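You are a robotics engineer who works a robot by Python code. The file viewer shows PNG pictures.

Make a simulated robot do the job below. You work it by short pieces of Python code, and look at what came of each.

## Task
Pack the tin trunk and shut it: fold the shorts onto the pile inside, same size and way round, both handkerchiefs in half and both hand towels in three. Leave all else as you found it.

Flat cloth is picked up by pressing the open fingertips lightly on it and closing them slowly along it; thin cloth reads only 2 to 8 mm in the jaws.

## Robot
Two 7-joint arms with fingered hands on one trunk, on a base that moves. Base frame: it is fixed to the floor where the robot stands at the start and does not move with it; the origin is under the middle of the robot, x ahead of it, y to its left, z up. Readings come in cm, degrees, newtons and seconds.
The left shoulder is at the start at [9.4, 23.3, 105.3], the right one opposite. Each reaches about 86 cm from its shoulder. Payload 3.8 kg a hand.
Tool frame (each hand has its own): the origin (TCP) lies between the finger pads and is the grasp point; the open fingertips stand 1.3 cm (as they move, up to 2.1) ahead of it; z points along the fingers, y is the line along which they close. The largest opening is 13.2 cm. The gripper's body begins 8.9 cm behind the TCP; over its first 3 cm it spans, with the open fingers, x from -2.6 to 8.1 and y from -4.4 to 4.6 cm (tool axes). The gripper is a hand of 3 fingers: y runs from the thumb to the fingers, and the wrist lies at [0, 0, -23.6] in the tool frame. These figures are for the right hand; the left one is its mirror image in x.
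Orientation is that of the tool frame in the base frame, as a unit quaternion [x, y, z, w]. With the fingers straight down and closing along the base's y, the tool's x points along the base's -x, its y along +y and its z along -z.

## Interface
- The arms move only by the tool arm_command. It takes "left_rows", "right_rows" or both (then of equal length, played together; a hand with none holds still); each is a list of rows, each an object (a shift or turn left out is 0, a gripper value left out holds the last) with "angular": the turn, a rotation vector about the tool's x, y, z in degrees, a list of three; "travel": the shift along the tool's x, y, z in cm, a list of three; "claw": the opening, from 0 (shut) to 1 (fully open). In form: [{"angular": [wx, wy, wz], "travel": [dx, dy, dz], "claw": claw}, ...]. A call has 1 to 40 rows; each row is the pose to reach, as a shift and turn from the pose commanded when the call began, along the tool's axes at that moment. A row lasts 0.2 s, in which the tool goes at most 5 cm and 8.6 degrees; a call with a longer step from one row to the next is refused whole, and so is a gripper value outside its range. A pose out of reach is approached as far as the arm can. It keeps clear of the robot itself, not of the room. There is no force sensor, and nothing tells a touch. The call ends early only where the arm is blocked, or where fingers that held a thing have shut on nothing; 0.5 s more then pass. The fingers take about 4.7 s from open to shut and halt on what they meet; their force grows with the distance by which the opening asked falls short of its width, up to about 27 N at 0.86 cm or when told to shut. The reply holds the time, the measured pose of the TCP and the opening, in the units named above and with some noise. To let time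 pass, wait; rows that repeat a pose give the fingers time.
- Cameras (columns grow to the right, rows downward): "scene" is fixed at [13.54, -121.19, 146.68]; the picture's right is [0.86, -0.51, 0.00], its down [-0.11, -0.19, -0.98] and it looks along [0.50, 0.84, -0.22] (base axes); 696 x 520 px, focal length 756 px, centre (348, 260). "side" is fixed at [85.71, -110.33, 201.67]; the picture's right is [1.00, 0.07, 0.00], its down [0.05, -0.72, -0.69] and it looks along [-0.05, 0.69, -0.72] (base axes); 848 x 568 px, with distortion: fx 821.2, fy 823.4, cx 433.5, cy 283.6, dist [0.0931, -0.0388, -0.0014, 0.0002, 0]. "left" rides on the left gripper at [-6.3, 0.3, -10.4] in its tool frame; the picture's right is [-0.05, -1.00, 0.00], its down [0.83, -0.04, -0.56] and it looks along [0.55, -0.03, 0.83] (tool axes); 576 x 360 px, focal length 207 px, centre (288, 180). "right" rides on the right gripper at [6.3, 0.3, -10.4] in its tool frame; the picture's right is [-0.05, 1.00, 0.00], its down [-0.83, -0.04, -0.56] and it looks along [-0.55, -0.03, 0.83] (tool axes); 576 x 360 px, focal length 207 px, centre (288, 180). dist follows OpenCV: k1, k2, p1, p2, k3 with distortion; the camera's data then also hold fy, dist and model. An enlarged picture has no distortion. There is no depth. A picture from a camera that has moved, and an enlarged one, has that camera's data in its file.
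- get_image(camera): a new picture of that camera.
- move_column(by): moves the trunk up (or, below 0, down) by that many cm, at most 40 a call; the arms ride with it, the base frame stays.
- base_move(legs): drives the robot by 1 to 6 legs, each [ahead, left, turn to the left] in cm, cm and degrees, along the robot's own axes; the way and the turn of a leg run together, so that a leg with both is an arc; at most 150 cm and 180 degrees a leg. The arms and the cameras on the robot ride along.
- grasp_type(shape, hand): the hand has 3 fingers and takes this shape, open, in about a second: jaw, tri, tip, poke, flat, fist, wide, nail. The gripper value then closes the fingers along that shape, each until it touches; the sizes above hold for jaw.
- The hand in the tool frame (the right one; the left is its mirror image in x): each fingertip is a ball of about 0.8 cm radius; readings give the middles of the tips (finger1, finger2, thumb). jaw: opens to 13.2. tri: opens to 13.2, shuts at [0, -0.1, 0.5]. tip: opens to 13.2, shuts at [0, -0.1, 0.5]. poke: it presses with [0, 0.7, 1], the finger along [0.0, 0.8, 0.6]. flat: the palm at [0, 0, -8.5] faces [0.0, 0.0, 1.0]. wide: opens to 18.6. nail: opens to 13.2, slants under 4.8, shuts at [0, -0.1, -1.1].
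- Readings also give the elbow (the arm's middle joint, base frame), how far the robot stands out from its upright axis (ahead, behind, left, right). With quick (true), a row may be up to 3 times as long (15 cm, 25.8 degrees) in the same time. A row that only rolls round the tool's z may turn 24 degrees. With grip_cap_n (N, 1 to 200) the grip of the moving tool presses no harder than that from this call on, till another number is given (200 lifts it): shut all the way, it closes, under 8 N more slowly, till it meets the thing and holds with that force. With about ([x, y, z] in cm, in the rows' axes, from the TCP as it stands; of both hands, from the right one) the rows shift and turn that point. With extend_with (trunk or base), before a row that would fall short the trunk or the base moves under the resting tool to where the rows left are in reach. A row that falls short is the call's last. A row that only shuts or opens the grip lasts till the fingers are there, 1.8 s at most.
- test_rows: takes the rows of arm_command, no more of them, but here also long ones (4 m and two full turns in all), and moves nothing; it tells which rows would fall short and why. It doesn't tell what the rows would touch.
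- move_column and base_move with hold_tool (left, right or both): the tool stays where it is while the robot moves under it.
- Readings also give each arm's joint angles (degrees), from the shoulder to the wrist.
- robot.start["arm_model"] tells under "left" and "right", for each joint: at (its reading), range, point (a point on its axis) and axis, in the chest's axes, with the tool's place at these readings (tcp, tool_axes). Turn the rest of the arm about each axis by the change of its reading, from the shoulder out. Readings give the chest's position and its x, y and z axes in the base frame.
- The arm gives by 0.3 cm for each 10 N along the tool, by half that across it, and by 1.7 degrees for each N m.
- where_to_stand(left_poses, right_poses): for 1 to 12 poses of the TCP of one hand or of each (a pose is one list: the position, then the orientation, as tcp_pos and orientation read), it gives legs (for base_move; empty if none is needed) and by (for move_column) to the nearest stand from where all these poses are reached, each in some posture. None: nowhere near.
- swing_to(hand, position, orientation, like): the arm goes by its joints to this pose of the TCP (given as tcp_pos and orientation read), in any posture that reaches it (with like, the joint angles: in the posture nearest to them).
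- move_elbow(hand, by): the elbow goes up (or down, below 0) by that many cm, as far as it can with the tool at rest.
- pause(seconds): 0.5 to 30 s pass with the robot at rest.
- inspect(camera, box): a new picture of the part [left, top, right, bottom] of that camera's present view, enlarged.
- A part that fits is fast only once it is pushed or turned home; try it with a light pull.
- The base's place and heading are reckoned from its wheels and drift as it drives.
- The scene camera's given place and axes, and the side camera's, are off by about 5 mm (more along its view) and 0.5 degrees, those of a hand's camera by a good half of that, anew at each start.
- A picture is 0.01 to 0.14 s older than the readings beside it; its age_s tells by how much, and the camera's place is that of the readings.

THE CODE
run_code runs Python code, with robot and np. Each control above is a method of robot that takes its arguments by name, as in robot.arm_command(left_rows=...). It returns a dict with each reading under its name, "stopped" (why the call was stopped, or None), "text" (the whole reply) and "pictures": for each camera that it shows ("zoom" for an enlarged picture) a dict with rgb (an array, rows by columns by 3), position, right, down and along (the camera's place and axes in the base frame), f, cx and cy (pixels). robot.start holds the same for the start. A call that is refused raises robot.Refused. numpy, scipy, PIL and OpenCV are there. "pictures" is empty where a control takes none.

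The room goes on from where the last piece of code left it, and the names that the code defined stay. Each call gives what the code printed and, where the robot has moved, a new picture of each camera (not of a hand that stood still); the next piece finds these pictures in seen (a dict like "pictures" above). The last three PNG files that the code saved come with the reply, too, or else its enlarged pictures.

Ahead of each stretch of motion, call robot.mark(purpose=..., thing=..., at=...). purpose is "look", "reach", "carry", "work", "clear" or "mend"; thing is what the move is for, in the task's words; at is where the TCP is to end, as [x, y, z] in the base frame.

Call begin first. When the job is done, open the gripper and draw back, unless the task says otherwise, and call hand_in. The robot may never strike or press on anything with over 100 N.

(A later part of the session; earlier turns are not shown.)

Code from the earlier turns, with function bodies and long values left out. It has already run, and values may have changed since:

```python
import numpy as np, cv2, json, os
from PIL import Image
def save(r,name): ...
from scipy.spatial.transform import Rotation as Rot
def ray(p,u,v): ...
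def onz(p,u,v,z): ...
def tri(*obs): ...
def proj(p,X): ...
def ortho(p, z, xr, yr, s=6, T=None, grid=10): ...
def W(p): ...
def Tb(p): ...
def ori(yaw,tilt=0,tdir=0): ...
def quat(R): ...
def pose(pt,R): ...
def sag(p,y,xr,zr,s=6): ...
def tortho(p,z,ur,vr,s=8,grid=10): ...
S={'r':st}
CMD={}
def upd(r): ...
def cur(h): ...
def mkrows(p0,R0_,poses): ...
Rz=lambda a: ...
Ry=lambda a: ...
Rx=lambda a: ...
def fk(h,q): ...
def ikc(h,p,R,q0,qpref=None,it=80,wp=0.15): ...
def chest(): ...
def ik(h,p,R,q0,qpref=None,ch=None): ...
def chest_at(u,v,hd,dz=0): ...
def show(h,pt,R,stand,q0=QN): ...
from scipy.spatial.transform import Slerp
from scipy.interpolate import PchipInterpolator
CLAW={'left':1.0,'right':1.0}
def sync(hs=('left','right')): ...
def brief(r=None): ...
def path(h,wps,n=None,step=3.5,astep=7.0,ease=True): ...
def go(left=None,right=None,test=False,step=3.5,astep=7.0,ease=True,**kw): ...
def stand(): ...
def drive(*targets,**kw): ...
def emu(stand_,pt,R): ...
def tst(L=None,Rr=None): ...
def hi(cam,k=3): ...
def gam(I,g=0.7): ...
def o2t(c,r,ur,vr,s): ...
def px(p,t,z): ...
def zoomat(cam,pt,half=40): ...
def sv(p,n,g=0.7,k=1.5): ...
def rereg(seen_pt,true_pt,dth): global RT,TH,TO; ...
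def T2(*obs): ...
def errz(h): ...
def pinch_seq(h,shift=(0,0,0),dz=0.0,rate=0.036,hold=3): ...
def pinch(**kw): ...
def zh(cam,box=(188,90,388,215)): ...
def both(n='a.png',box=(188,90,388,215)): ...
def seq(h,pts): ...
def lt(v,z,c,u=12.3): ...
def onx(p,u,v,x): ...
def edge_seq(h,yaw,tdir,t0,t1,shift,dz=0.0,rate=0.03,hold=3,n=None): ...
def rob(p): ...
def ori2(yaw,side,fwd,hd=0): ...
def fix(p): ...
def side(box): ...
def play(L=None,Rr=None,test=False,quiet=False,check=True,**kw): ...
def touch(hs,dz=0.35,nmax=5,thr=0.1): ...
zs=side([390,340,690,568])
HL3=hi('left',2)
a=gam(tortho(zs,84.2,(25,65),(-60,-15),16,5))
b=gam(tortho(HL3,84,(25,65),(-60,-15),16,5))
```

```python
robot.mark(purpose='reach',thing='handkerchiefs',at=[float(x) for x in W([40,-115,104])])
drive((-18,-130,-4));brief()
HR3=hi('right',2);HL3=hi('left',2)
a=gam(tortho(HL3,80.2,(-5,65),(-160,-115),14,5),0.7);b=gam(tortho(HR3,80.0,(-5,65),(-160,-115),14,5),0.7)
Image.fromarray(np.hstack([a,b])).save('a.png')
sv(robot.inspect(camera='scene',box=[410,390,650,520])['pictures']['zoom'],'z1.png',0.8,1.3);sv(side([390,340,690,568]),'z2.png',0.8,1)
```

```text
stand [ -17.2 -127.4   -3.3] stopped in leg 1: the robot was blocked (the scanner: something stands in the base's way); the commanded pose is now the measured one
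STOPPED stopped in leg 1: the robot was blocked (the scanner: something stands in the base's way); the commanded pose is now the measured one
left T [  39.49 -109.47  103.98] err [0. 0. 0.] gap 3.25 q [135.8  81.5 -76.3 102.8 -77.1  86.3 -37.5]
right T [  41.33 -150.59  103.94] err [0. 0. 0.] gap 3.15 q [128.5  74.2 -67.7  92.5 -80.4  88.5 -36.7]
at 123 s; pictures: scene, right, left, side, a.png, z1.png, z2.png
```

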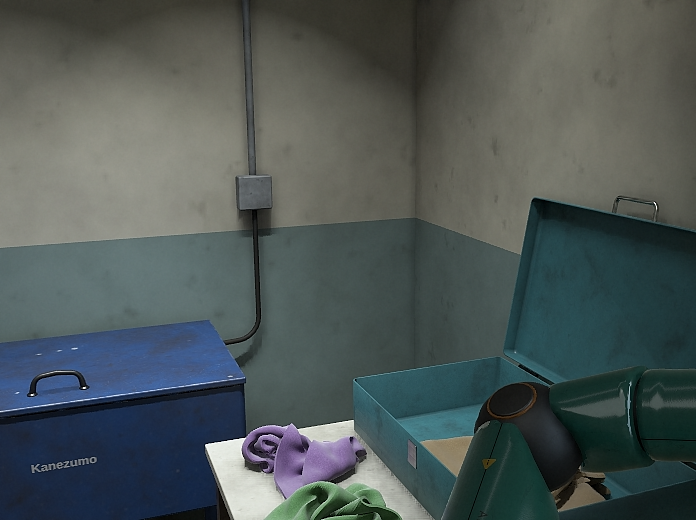

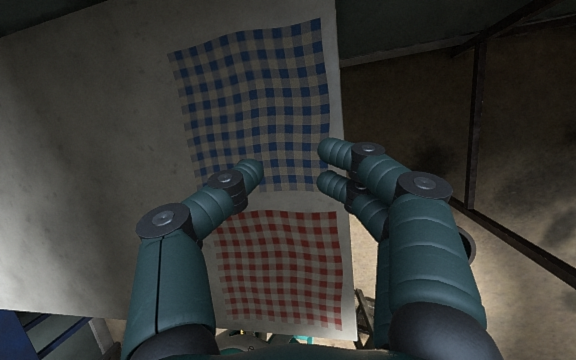

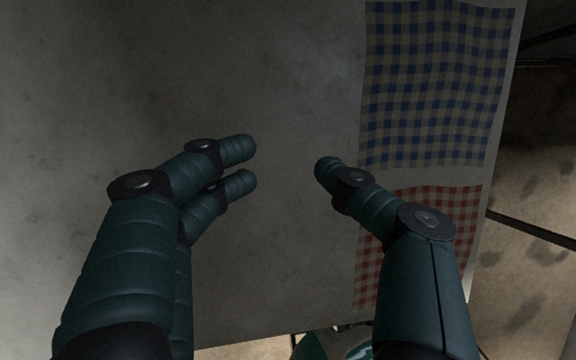

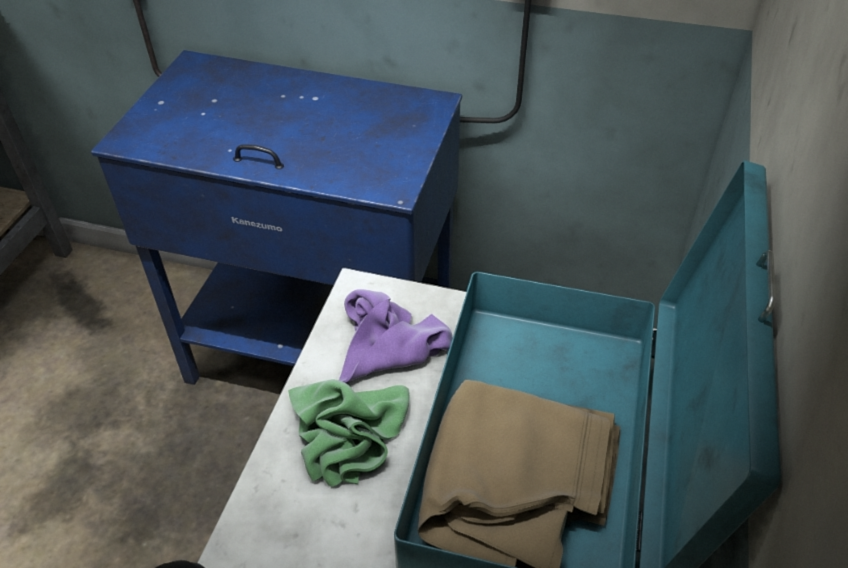

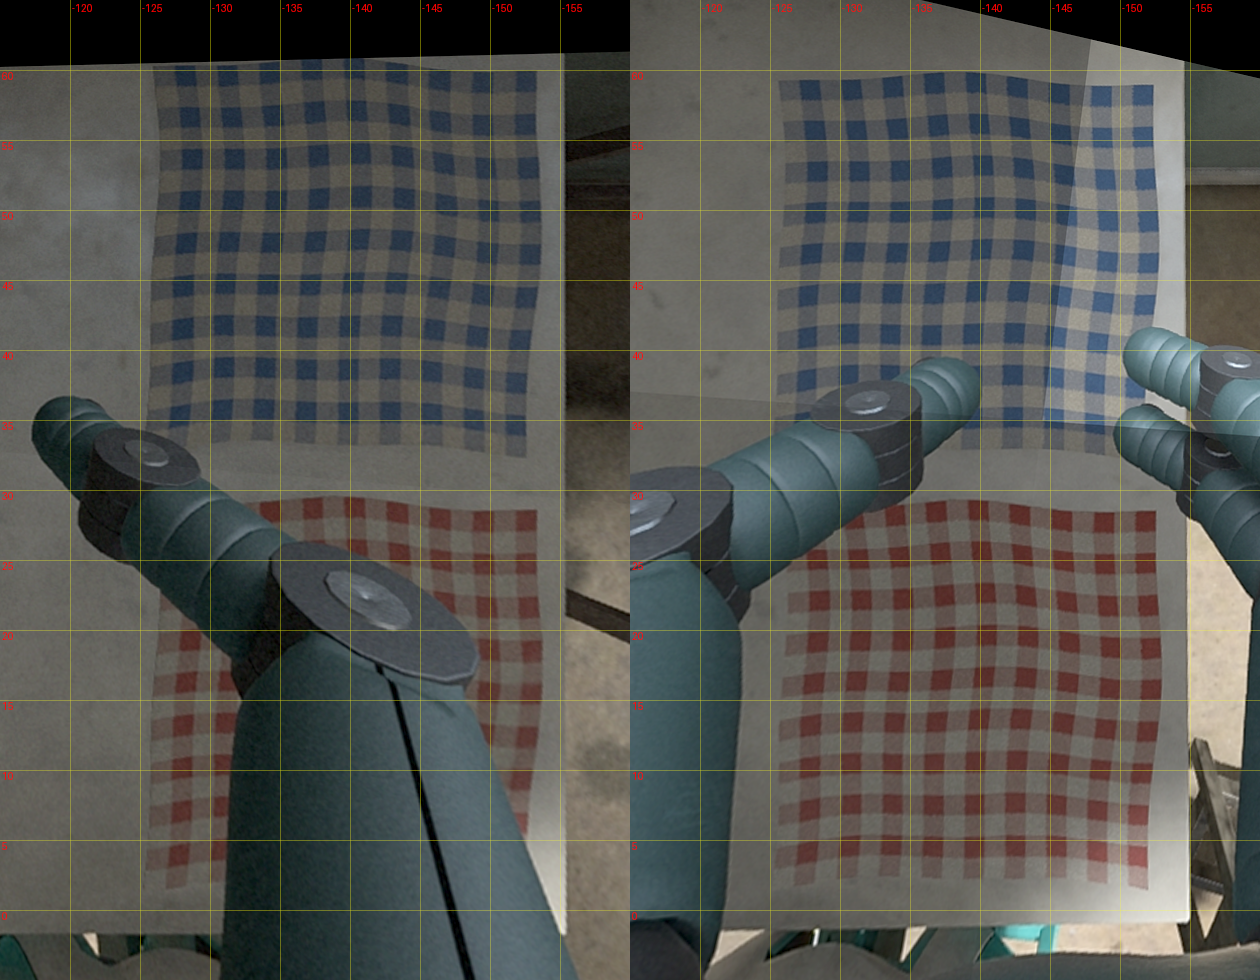

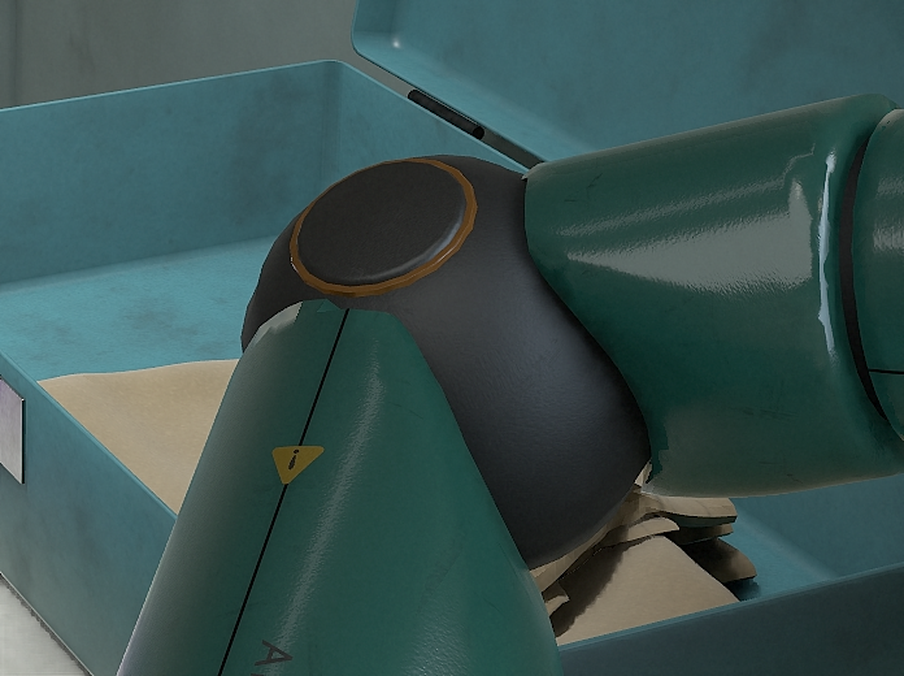

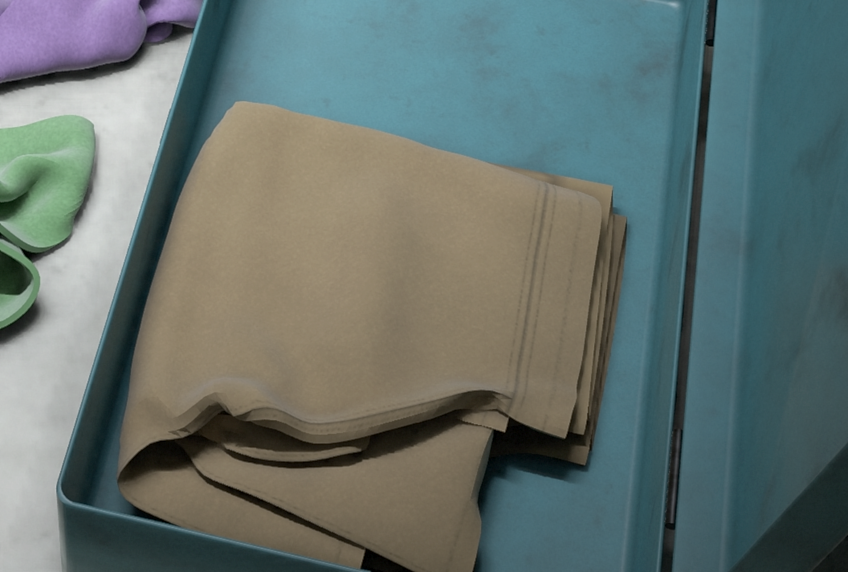

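```python
rereg([-1.2,-140],[0,-140],0.0)
U=16.4
lw=[([26,-122,95],ori2(55,-3,8),0.25),([U,-128,86],ori2(90,0,-1),0.25),([U,-128,82.0],None)]
rw=[([26,-152,95],ori2(230,3,8),0.25),([U-0.1,-151,86],ori2(270,0,1),0.25),([U-0.1,-151,81.6],None)]
robot.mark(purpose='reach',thing='red handkerchief',at=[float(x) for x in W([U,-128,81.4])])
go(lw,rw,step=2.8,quiet=True);touch(['left','right'],dz=0.35,thr=0.15)
HR3=hi('right',2);HL3=hi('left',2)
a=gam(tortho(HL3,80.1,(0,34),(-140,-120),22,2),0.6);b=gam(tortho(HR3,79.8,(0,34),(-160,-140),22,2),0.6)
Image.fromarray(np.hstack([a,b])).save('a.png')
```

```text
stand [ -16.  -127.4   -3.3]
right hand would fall short: row 16 (row 16: joint 4, 6 at its end (1 is at the shoulder); short by 2.0 cm and 1.0 degrees; another posture of the arm reaches the last pose; with extend_with the robot looks for a place from which the rows are in reach)
Traceback (most recent call last):
  File "code53", line 7, in <module>
    go(lw,rw,step=2.8,quiet=True);touch(['left','right'],dz=0.35,thr=0.15)
    ~~^^^^^^^^^^^^^^^^^^^^^^^^^^^
  File "code12", line 58, in go
    return play(s.get('left'),s.get('right'),test,**kw)
  File "code49", line 11, in play
    if not ok: raise RuntimeError('rows would fall short')
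               ^^^^^^^^^^^^^^^^^^^^^^^^^^^^^^^^^^^^^^^^^^^
RuntimeError: rows would fall short
at 123 s; pictures: scene, side
```

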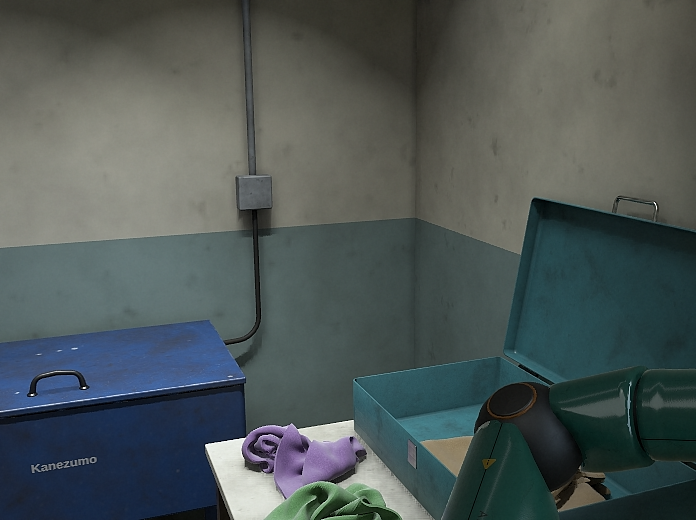

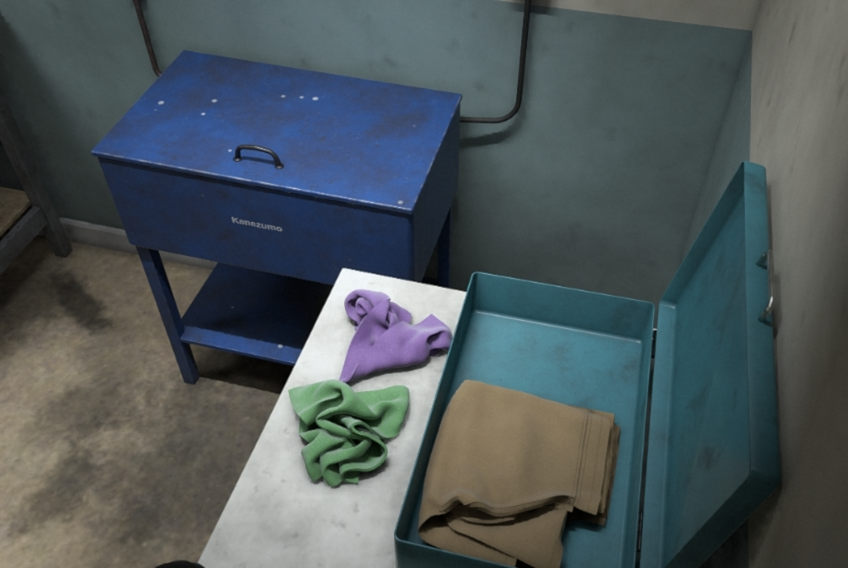

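```python
lw=[([45,-120,96],ori2(55,-3,8),0.25),([47.5,-127.7,86],ori2(90,0,-1),0.25),([47.5,-127.7,81.7],None)]
rw=[([45.5,-151,96],ori2(230,3,8),0.25),([47,-150.9,86],ori2(270,0,1),0.25),([47,-150.9,81.4],None)]
robot.mark(purpose='reach',thing='blue handkerchief',at=[float(x) for x in W([47.5,-127.7,81.2])])
go(lw,rw,step=2.8,quiet=True);touch(['left','right'],dz=0.35,thr=0.15)
HR3=hi('right',2);HL3=hi('left',2)
a=gam(tortho(HL3,79.9,(30,64),(-140,-120),22,2),0.6);b=gam(tortho(HR3,79.6,(30,64),(-160,-140),22,2),0.6)
Image.fromarray(np.hstack([a,b])).save('a.png')
```

```text
left T [  47.56 -127.69   81.58] err [0.06 0.01 0.23] gap 3.36 q [124.1  32.3 -90.   54.2 -75.8  83.6  50.5]
right T [  46.9  -150.92   80.89] err [-0.1  -0.02  0.19] gap 3.18 q [ 111.9   54.3  -75.8   69.4  -87.8   86.9 -143.1]
at 128 s; pictures: scene, right, left, side, a.png
```

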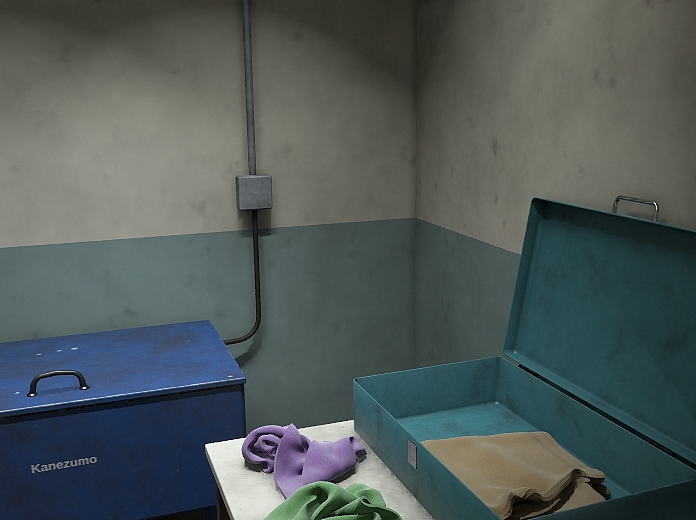

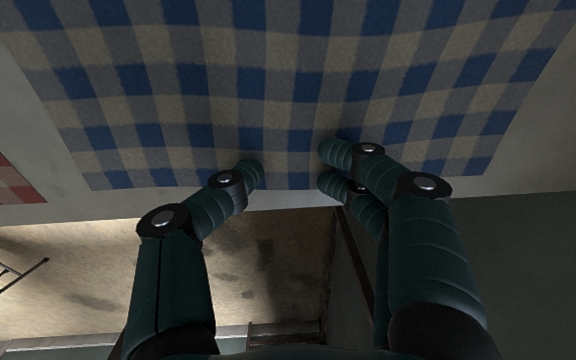

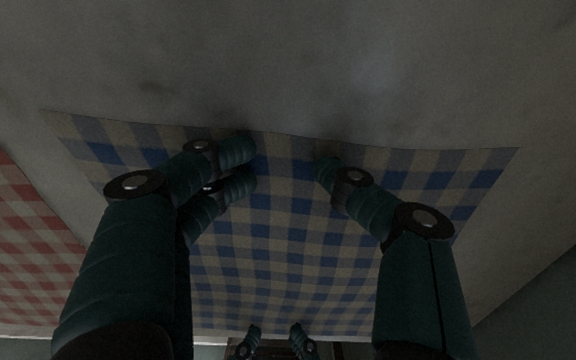

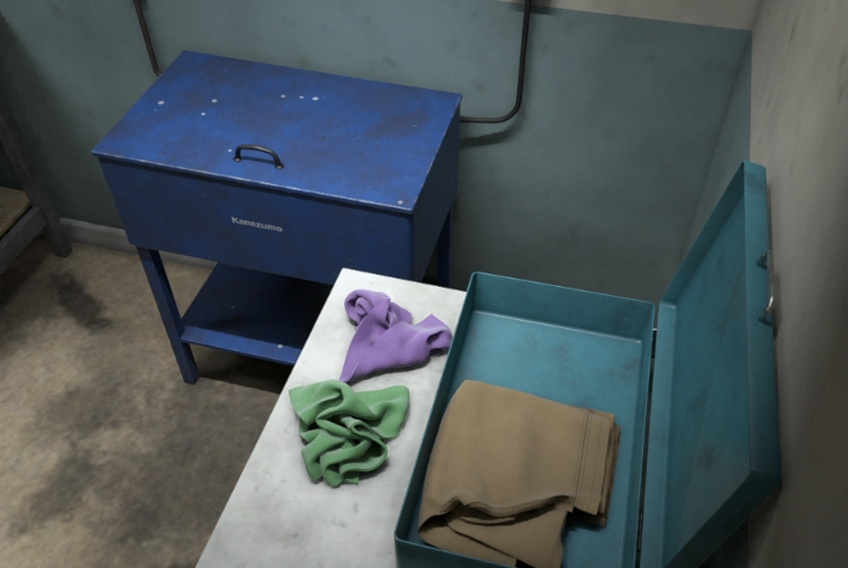

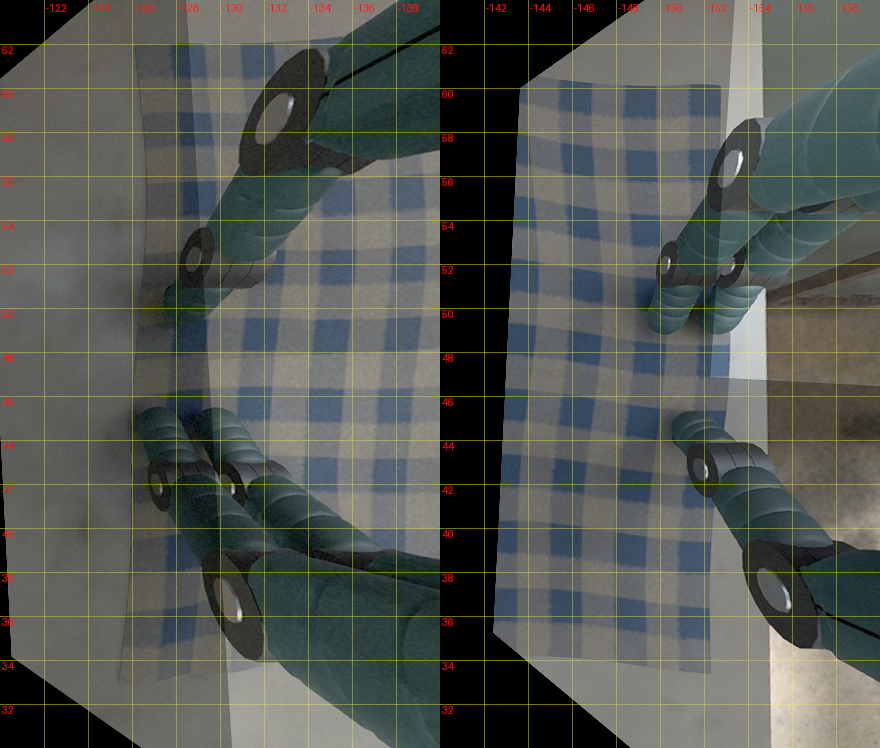

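```python
robot.mark(purpose='work',thing='blue handkerchief',at=[float(x) for x in CMD['left'][0]])
pinch(left=dict(dz=-0.05,rate=0.026),right=dict(dz=-0.05,rate=0.026));both('a.png')
robot.mark(purpose='carry',thing='blue handkerchief',at=[float(x) for x in W([47.5,-127.7,89])])
go([([47.5,-127.7,84],None),([47.5,-127.7,89],None)],[([47,-150.9,83.3],None),([47,-150.9,88.3],None)],step=1.5);both('b.png',(128,40,448,240))
```

```text
time_s: 132.2
left_tcp_pos: [83.88, -122.91, 81.35]
left_orientation: [-0.655, 0.755, 0.007, -0.006]
left_finger_gap: 0.49
left_shape: jaw
left_fingertips: [[-1.2, 0.48, 0.27], [1.24, 0.66, 0.45], [-0.07, -0.54, 0.13]]
left_joint angles: [123.9, 32.2, -90.0, 54.0, -75.7, 83.7, 50.3]
left_elbow: [66.4, -99.2, 107.92]
right_tcp_pos: [80.01, -145.84, 80.75]
right_orientation: [0.755, 0.656, 0.007, 0.008]
right_finger_gap: 0.0
right_shape: jaw
right_fingertips: [[1.22, -0.06, 0.34], [-1.23, -0.21, 0.42], [-0.04, 0.22, 0.11]]
right_joint angles: [111.8, 54.3, -75.9, 69.5, -87.8, 86.8, -143.0]
right_elbow: [52.11, -157.5, 105.4]
left joints allow a turn about the tool's z of: [220.0, -120.0]
right joints allow a turn about the tool's z of: [310.0, -20.0]
trunk travel left (down, up): [-34.1, 14.0]
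robot x, y, heading: [21.1, -113.7, -11.4]
stands out: [69.0, 28.0, 31.0, 44.0]
chest position: [25.6, -114.91, 104.09]
chest axes: [[0.8516, -0.1692, -0.4961], [0.1949, 0.9808, 0.0], [0.4866, -0.0967, 0.8683]]
stopped in row 9 (right hand): the held thing left the tool; the commanded pose is now the measured one
Traceback (most recent call last):
  File "code55", line 3, in <module>
    pinch(left=dict(dz=-0.05,rate=0.026),right=dict(dz=-0.05,rate=0.026));both('a.png')
    ~~~~~^^^^^^^^^^^^^^^^^^^^^^^^^^^^^^^^^^^^^^^^^^^^^^^^^^^^^^^^^^^^^^^^
  File "code22", line 11, in pinch
    return play(s.get('left'),s.get('right'))
  File "code49", line 17, in play
    print(r['text']);sync(sq.keys());raise RuntimeError('call ended early')
                                     ^^^^^^^^^^^^^^^^^^^^^^^^^^^^^^^^^^^^^^
RuntimeError: call ended early
at 132 s; pictures: scene, right, left, side
```

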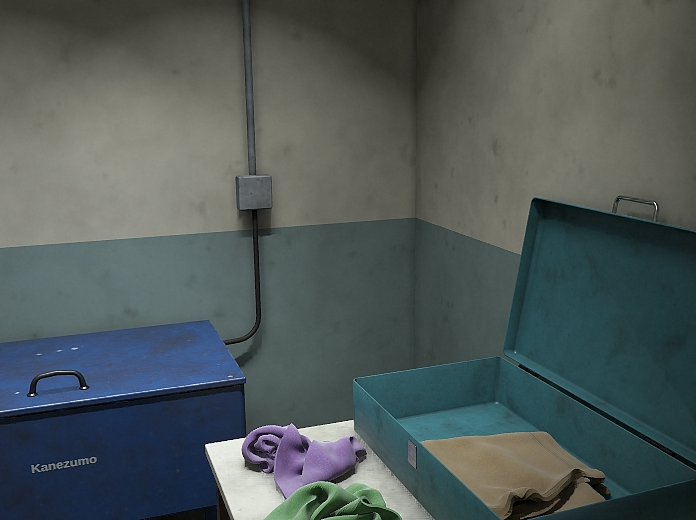

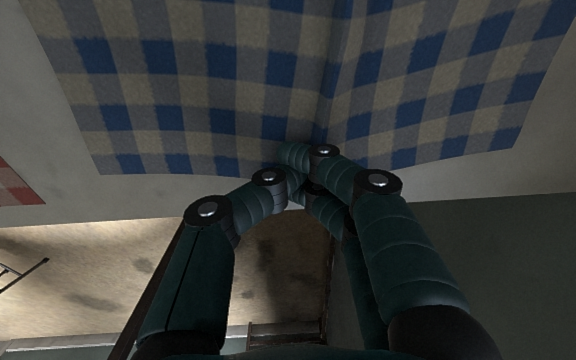

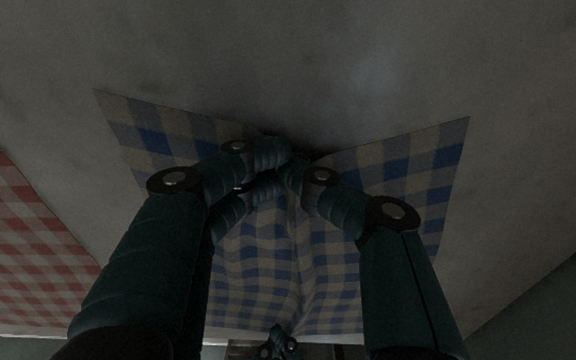

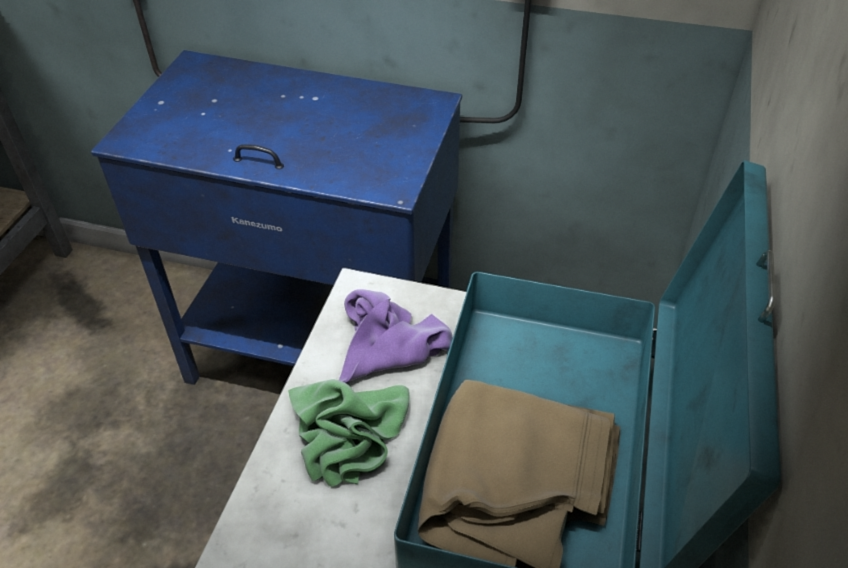

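```python
CLAW['left']=CLAW['right']=0.0
both('b.png',(208,100,388,212))
HR3=hi('right',2);HL3=hi('left',2)
a=gam(tortho(HL3,80.3,(30,64),(-150,-120),22,2),0.6);b=gam(tortho(HR3,79.6,(30,64),(-160,-140),22,2),0.6)
Image.fromarray(np.hstack([a,b])).save('a.png')
```

```text
at 135 s; pictures: b.png, a.png
```

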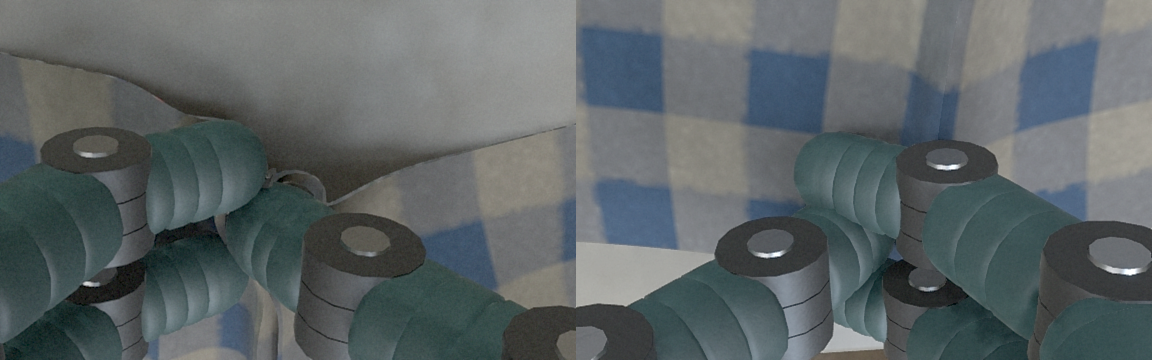

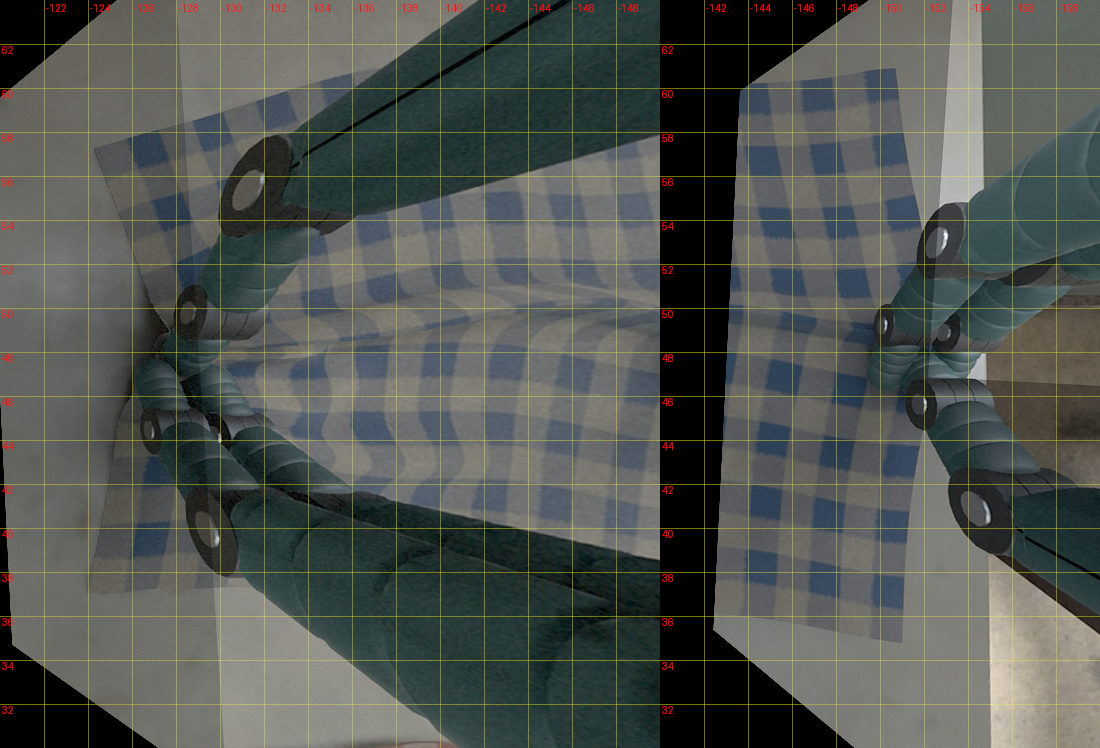

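```python
robot.mark(purpose='mend',thing='blue handkerchief',at=[float(x) for x in W([47.9,-150.2,80.7])])
Rr=seq('right',[([47,-150.9,81.6],None,0),([47.2,-150.8,82.4],ori2(270,0,0),0.1),([47.5,-150.5,82.6],ori2(270,0,0),0.18),([47.8,-150.2,82.6],ori2(270,0,0),0.26),([47.9,-150.2,82.4],ori2(270,0,0),0.33),([47.9,-150.2,82.2],ori2(270,0,0),0.33),([47.9,-150.2,82.0],ori2(270,0,0),0.33),([47.9,-150.2,81.6],ori2(270,0,0),0.33),([47.9,-150.2,81.1],ori2(270,0,0),0.33),([47.9,-150.2,80.55],ori2(270,0,0),0.33)])
play(None,Rr);print(S['r']['right_fingertips'])
sv(zh('right',(188,90,388,215)),'a.png',0.6,1.5)
```

```text
left T [  47.47 -127.68   81.4 ] err [-0.03  0.01  0.05] gap 0.49 q [123.9  32.2 -90.   54.  -75.7  83.7  50.3]
right T [  47.93 -150.16   80.78] err [0.03 0.04 0.23] gap 4.44 q [ 112.6   50.9  -75.9   63.9  -87.7   88.  -145.1]
[[1.19, 2.91, 0.52], [-1.23, 2.93, 0.45], [-0.06, -3.03, 0.39]]
at 137 s; pictures: scene, right, side, a.png
```

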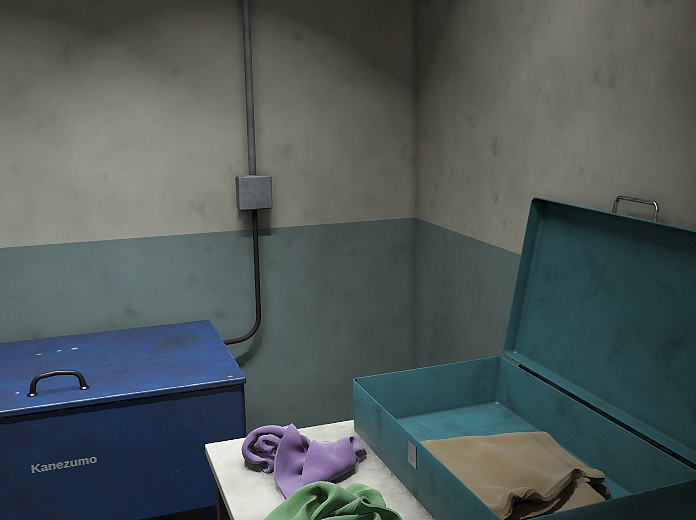

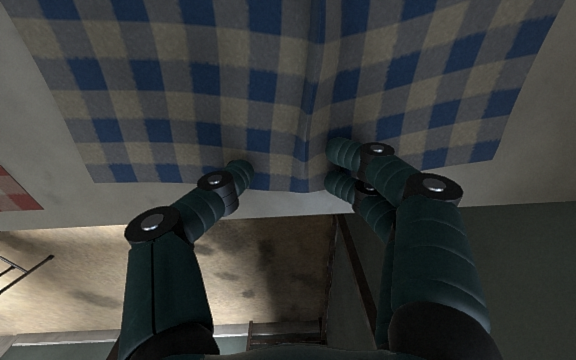

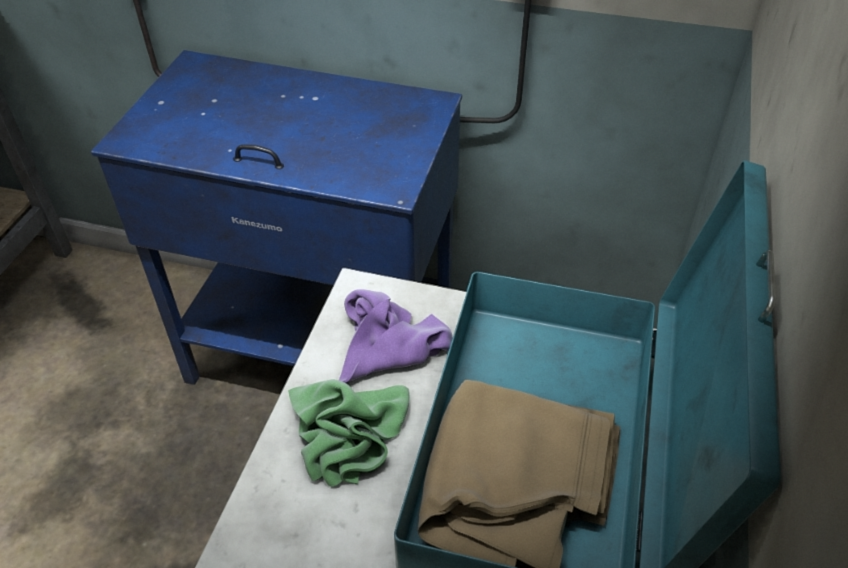

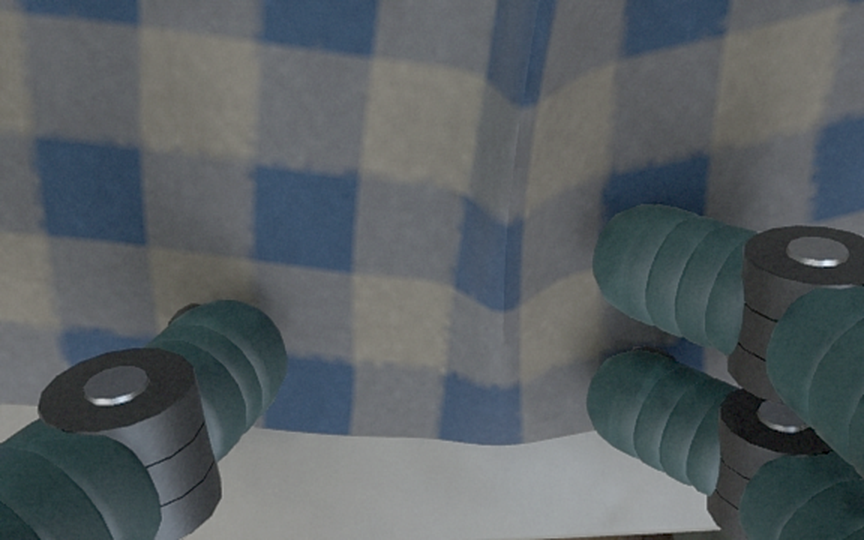

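```python
robot.mark(purpose='mend',thing='blue handkerchief',at=[float(x) for x in CMD['right'][0]])
pinch(right=dict(dz=-0.1,rate=0.026));print(S['r']['right_fingertips']);sv(zh('right',(188,90,388,215)),'a.png',0.6,1.5)
```

```text
left T [  47.48 -127.68   81.38] err [-0.02  0.01  0.03] gap 0.49 q [123.9  32.2 -90.   54.  -75.7  83.7  50.3]
right T [  47.91 -150.15   80.58] err [0.01 0.05 0.13] gap 0.77 q [ 112.4   50.6  -75.9   63.4  -87.4   88.  -145.5]
[[1.23, 0.67, 0.31], [-1.2, 0.66, 0.2], [0.0, -0.35, -0.01]]
at 142 s; pictures: scene, right, side, a.png
```

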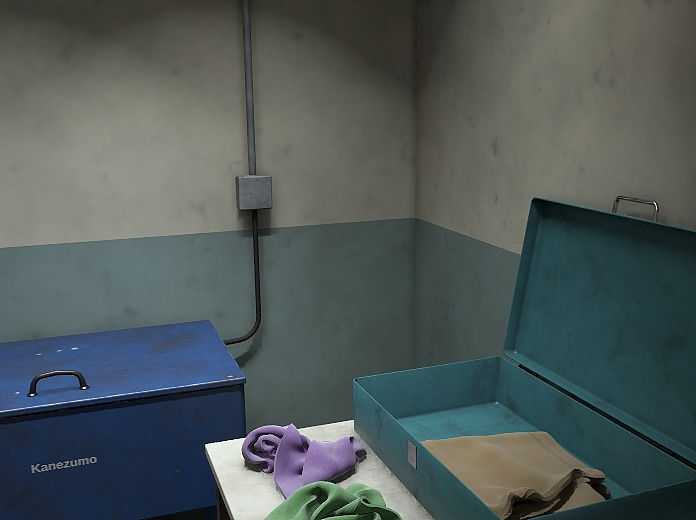

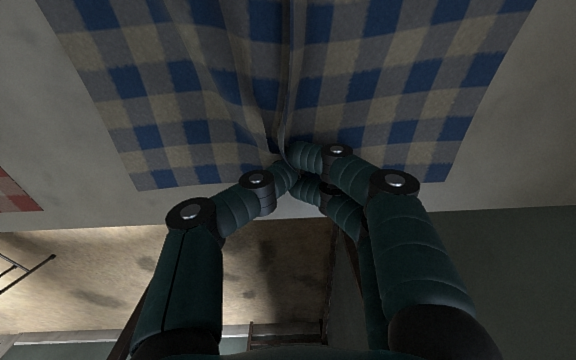

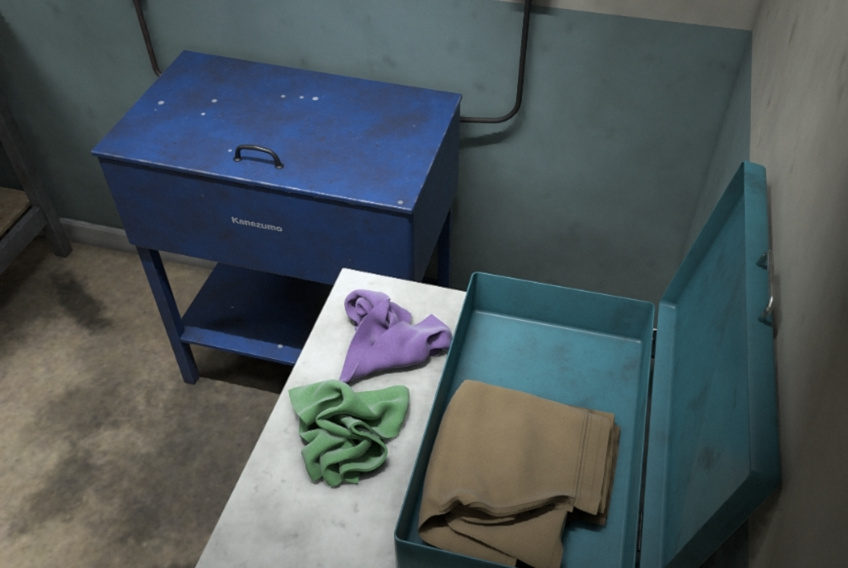

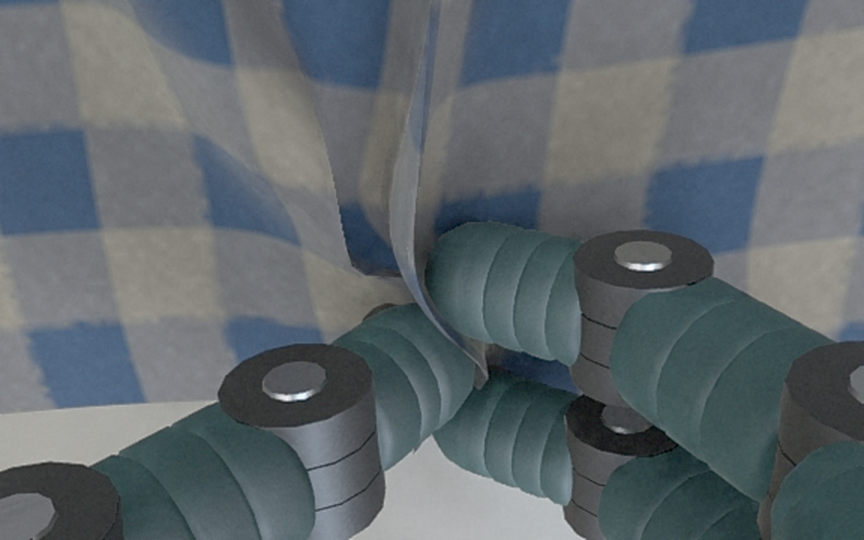

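```python
hd=stand()[2];ST=(-16.5,-17,hd)
lw=[([47.5,-127.7,85],None),([47.7,-127.8,94],ori2(88,0,0)),(rob([62,1,102]),ori2(50,0,14,hd)),(rob([66,0,107]),ori2(2,0,25))]
def partner(pl,ang,z): return np.array([pl[0]+22.5*np.sin(np.radians(ang)),pl[1]-22.5*np.cos(np.radians(ang)),z])
lw=[([47.5,-127.7,85],None),([47.7,-127.8,94],ori2(89,0,0))];rw=[([47.9,-150.2,84.3],None),([47.7,-150.3,93.3],ori2(269,0,0))]
for f in(0.25,0.5,0.75,1):
    pl=np.array([47.7+2*f,-127.8-0.5*f,94+13*f**0.7]);lw.append((pl,ori2(90-90*f,0,25*f)));rw.append((partner(pl,-90*f,pl[2]-0.6),ori2(270-90*f,15*f,0)))
a=path('left',lw,12,ease=False);b=path('right',rw,12,ease=False)
L=a+[emu(ST,[56.3,-5.5,95],ori2(0,0,25)),emu(ST,[56.3,-19,82],ori2(0,0,25)),emu(ST,[56.3,-23,82],ori2(0,0,25))]
Rr=b+[emu(ST,[33.9,-5.5,94.5],ori2(180,15,0)),emu(ST,[33.9,-19,81.5],ori2(180,15,0)),emu(ST,[33.9,-23,81.5],ori2(180,5,0))]
tst(L,Rr)
```

```text
every row is in reach
at 142 s; pictures: scene, side
```

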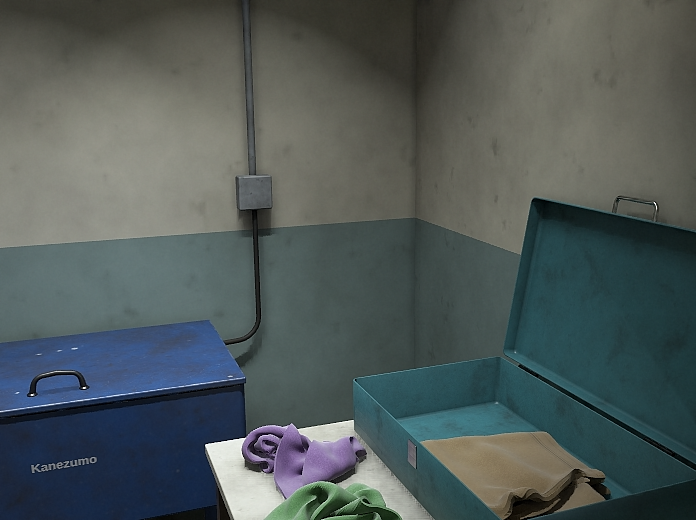

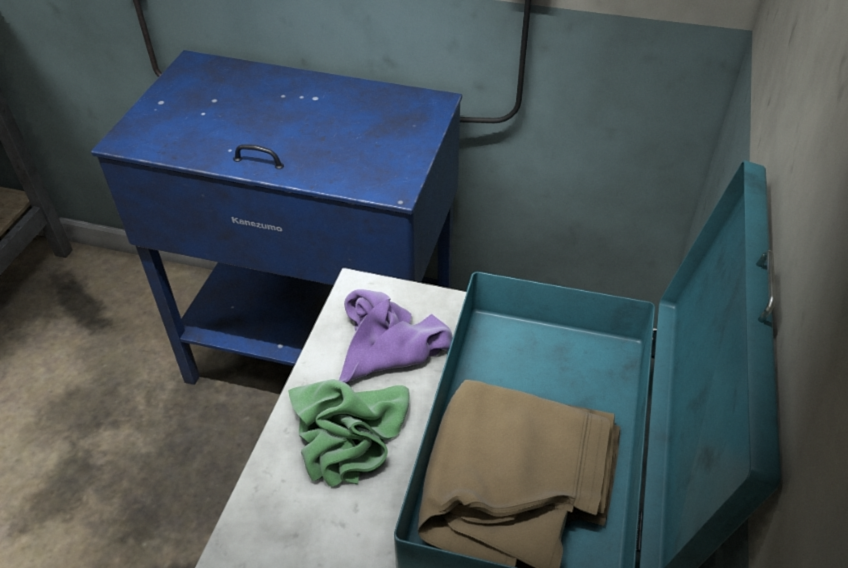

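```python
def pair(lw,rw,step=2.5,astep=7.0,test=False,**kw):
    """both hands pass their waypoints at the same times"""
    data={}
    for h,w in(('left',lw),('right',rw)):
        P=[CMD[h][0]];Rs=[CMD[h][1]];C=[CLAW[h]]
        for x in w:
            P.append(W(x[0]));Rs.append(x[1] if len(x)>1 and x[1] is not None else Rs[-1]);C.append(x[2] if len(x)>2 and x[2] is not None else C[-1])
        data[h]=(np.array(P),Rot.from_matrix(np.array(Rs)),np.array(C))
    seg=np.max([np.max([np.linalg.norm(np.diff(P,axis=0),axis=1)/step,np.degrees((R[1:]*R[:-1].inv()).magnitude())/astep,np.abs(np.diff(C))*24],0) for P,R,C in data.values()],0)+1e-3
    t=np.r_[0,np.cumsum(seg)];n=int(np.ceil(t[-1]*1.22))
    s=np.arange(1,n+1)/n;s=np.clip((0.55*s+0.45*(3*s*s-2*s**3))*t[-1],0,t[-1]);out={}
    for h,(P,R,C) in data.items():
        fP=PchipInterpolator(t,P);fR=Slerp(t,R);out[h]=[(fP(x),fR(x).as_matrix(),float(np.interp(x,t,C))) for x in s]
    return play(out['left'],out['right'],test,**kw)
robot.mark(purpose='carry',thing='blue handkerchief',at=[float(x) for x in W(lw[-1][0])])
pair(lw,rw,step=3);both('b.png',(128,40,448,240))
```

```text
left T [  49.69 -128.3   107.06] err [-0.01 -0.    0.06] gap 0.45 q [144.8  40.1 -82.9  63.7 -87.4  90.3 -32.1]
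right T [  27.21 -128.28  106.35] err [ 0.01  0.02 -0.05] gap 0.45 q [142.9  52.6 -71.1  96.6 -57.7  89.  -11.9]
at 146 s; pictures: scene, right, left, side, b.png
```

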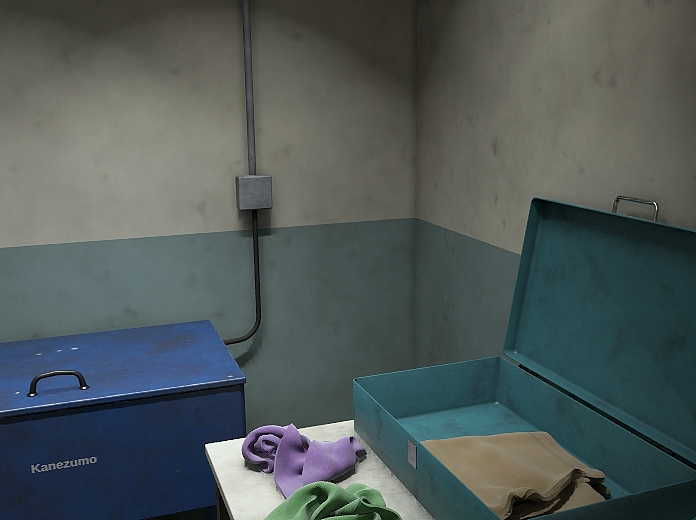

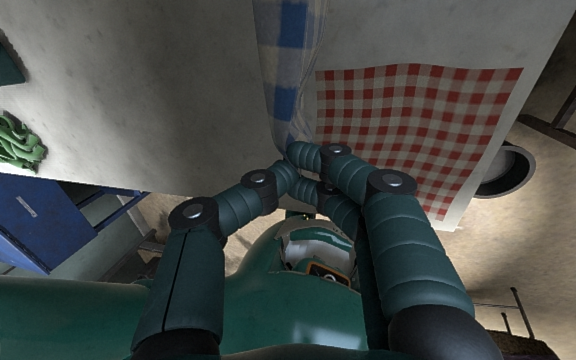

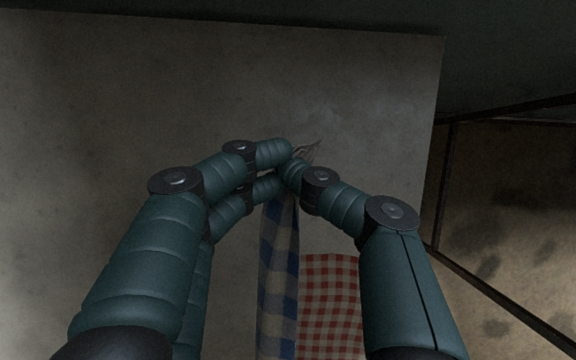

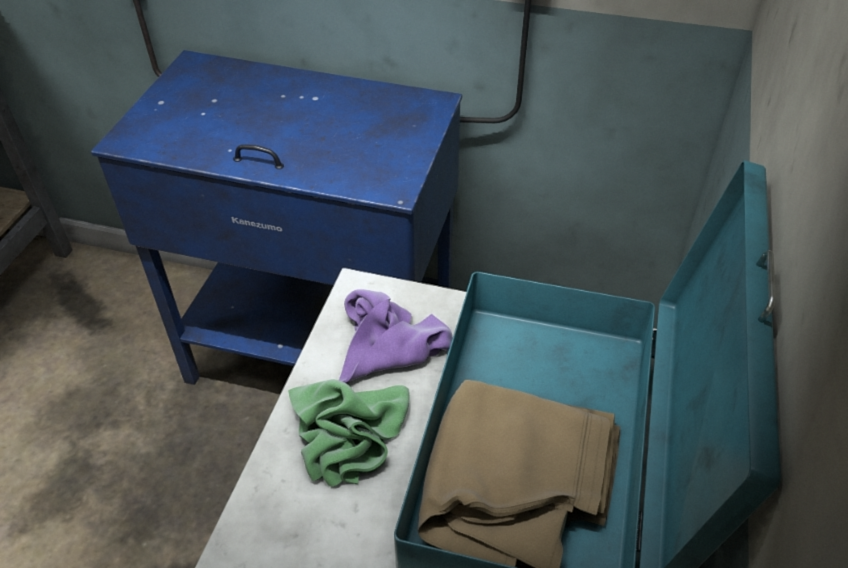

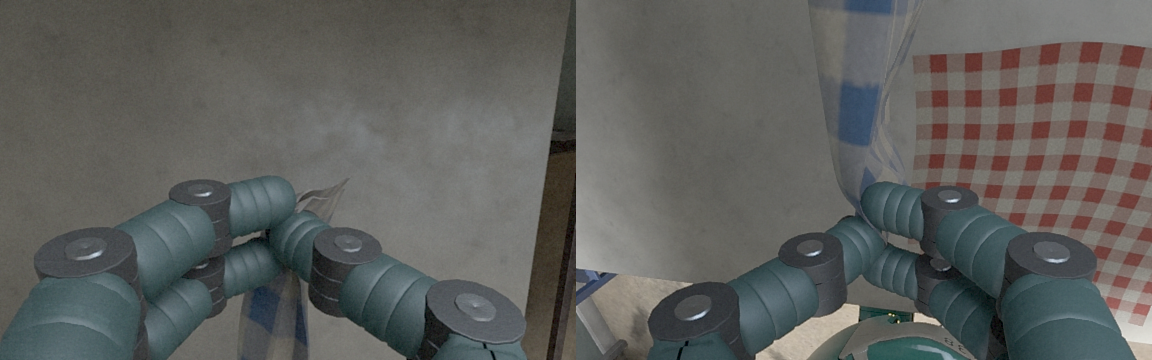

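```python
robot.mark(purpose='carry',thing='blue handkerchief',at=[float(x) for x in W([49.5,-19,107])])
drive((-16.3,-18,stand()[2]));brief()
HR3=hi('right',2);HL3=hi('left',2)
a=gam(tortho(HL3,91,(20,68),(-40,10),14,5),0.7);b=gam(tortho(HR3,91,(20,68),(-40,10),14,5),0.7)
Image.fromarray(np.hstack([a,b])).save('a.png')
sv(side([420,150,700,420]),'z1.png',0.8,1)
```

```text
stand [-17.1 -24.1  -1.6] stopped in leg 1: the robot was blocked (the scanner: something stands in the base's way); the commanded pose is now the measured one
STOPPED stopped in leg 1: the robot was blocked (the scanner: something stands in the base's way); the commanded pose is now the measured one
left T [ 48.39 -22.47 107.02] err [0. 0. 0.] gap 0.45 q [144.8  40.1 -82.9  63.7 -87.4  90.3 -32. ]
right T [ 25.91 -23.1  106.36] err [0. 0. 0.] gap 0.45 q [142.9  52.6 -71.1  96.5 -57.7  89.  -12.1]
at 161 s; pictures: scene, right, left, side, a.png, z1.png
```

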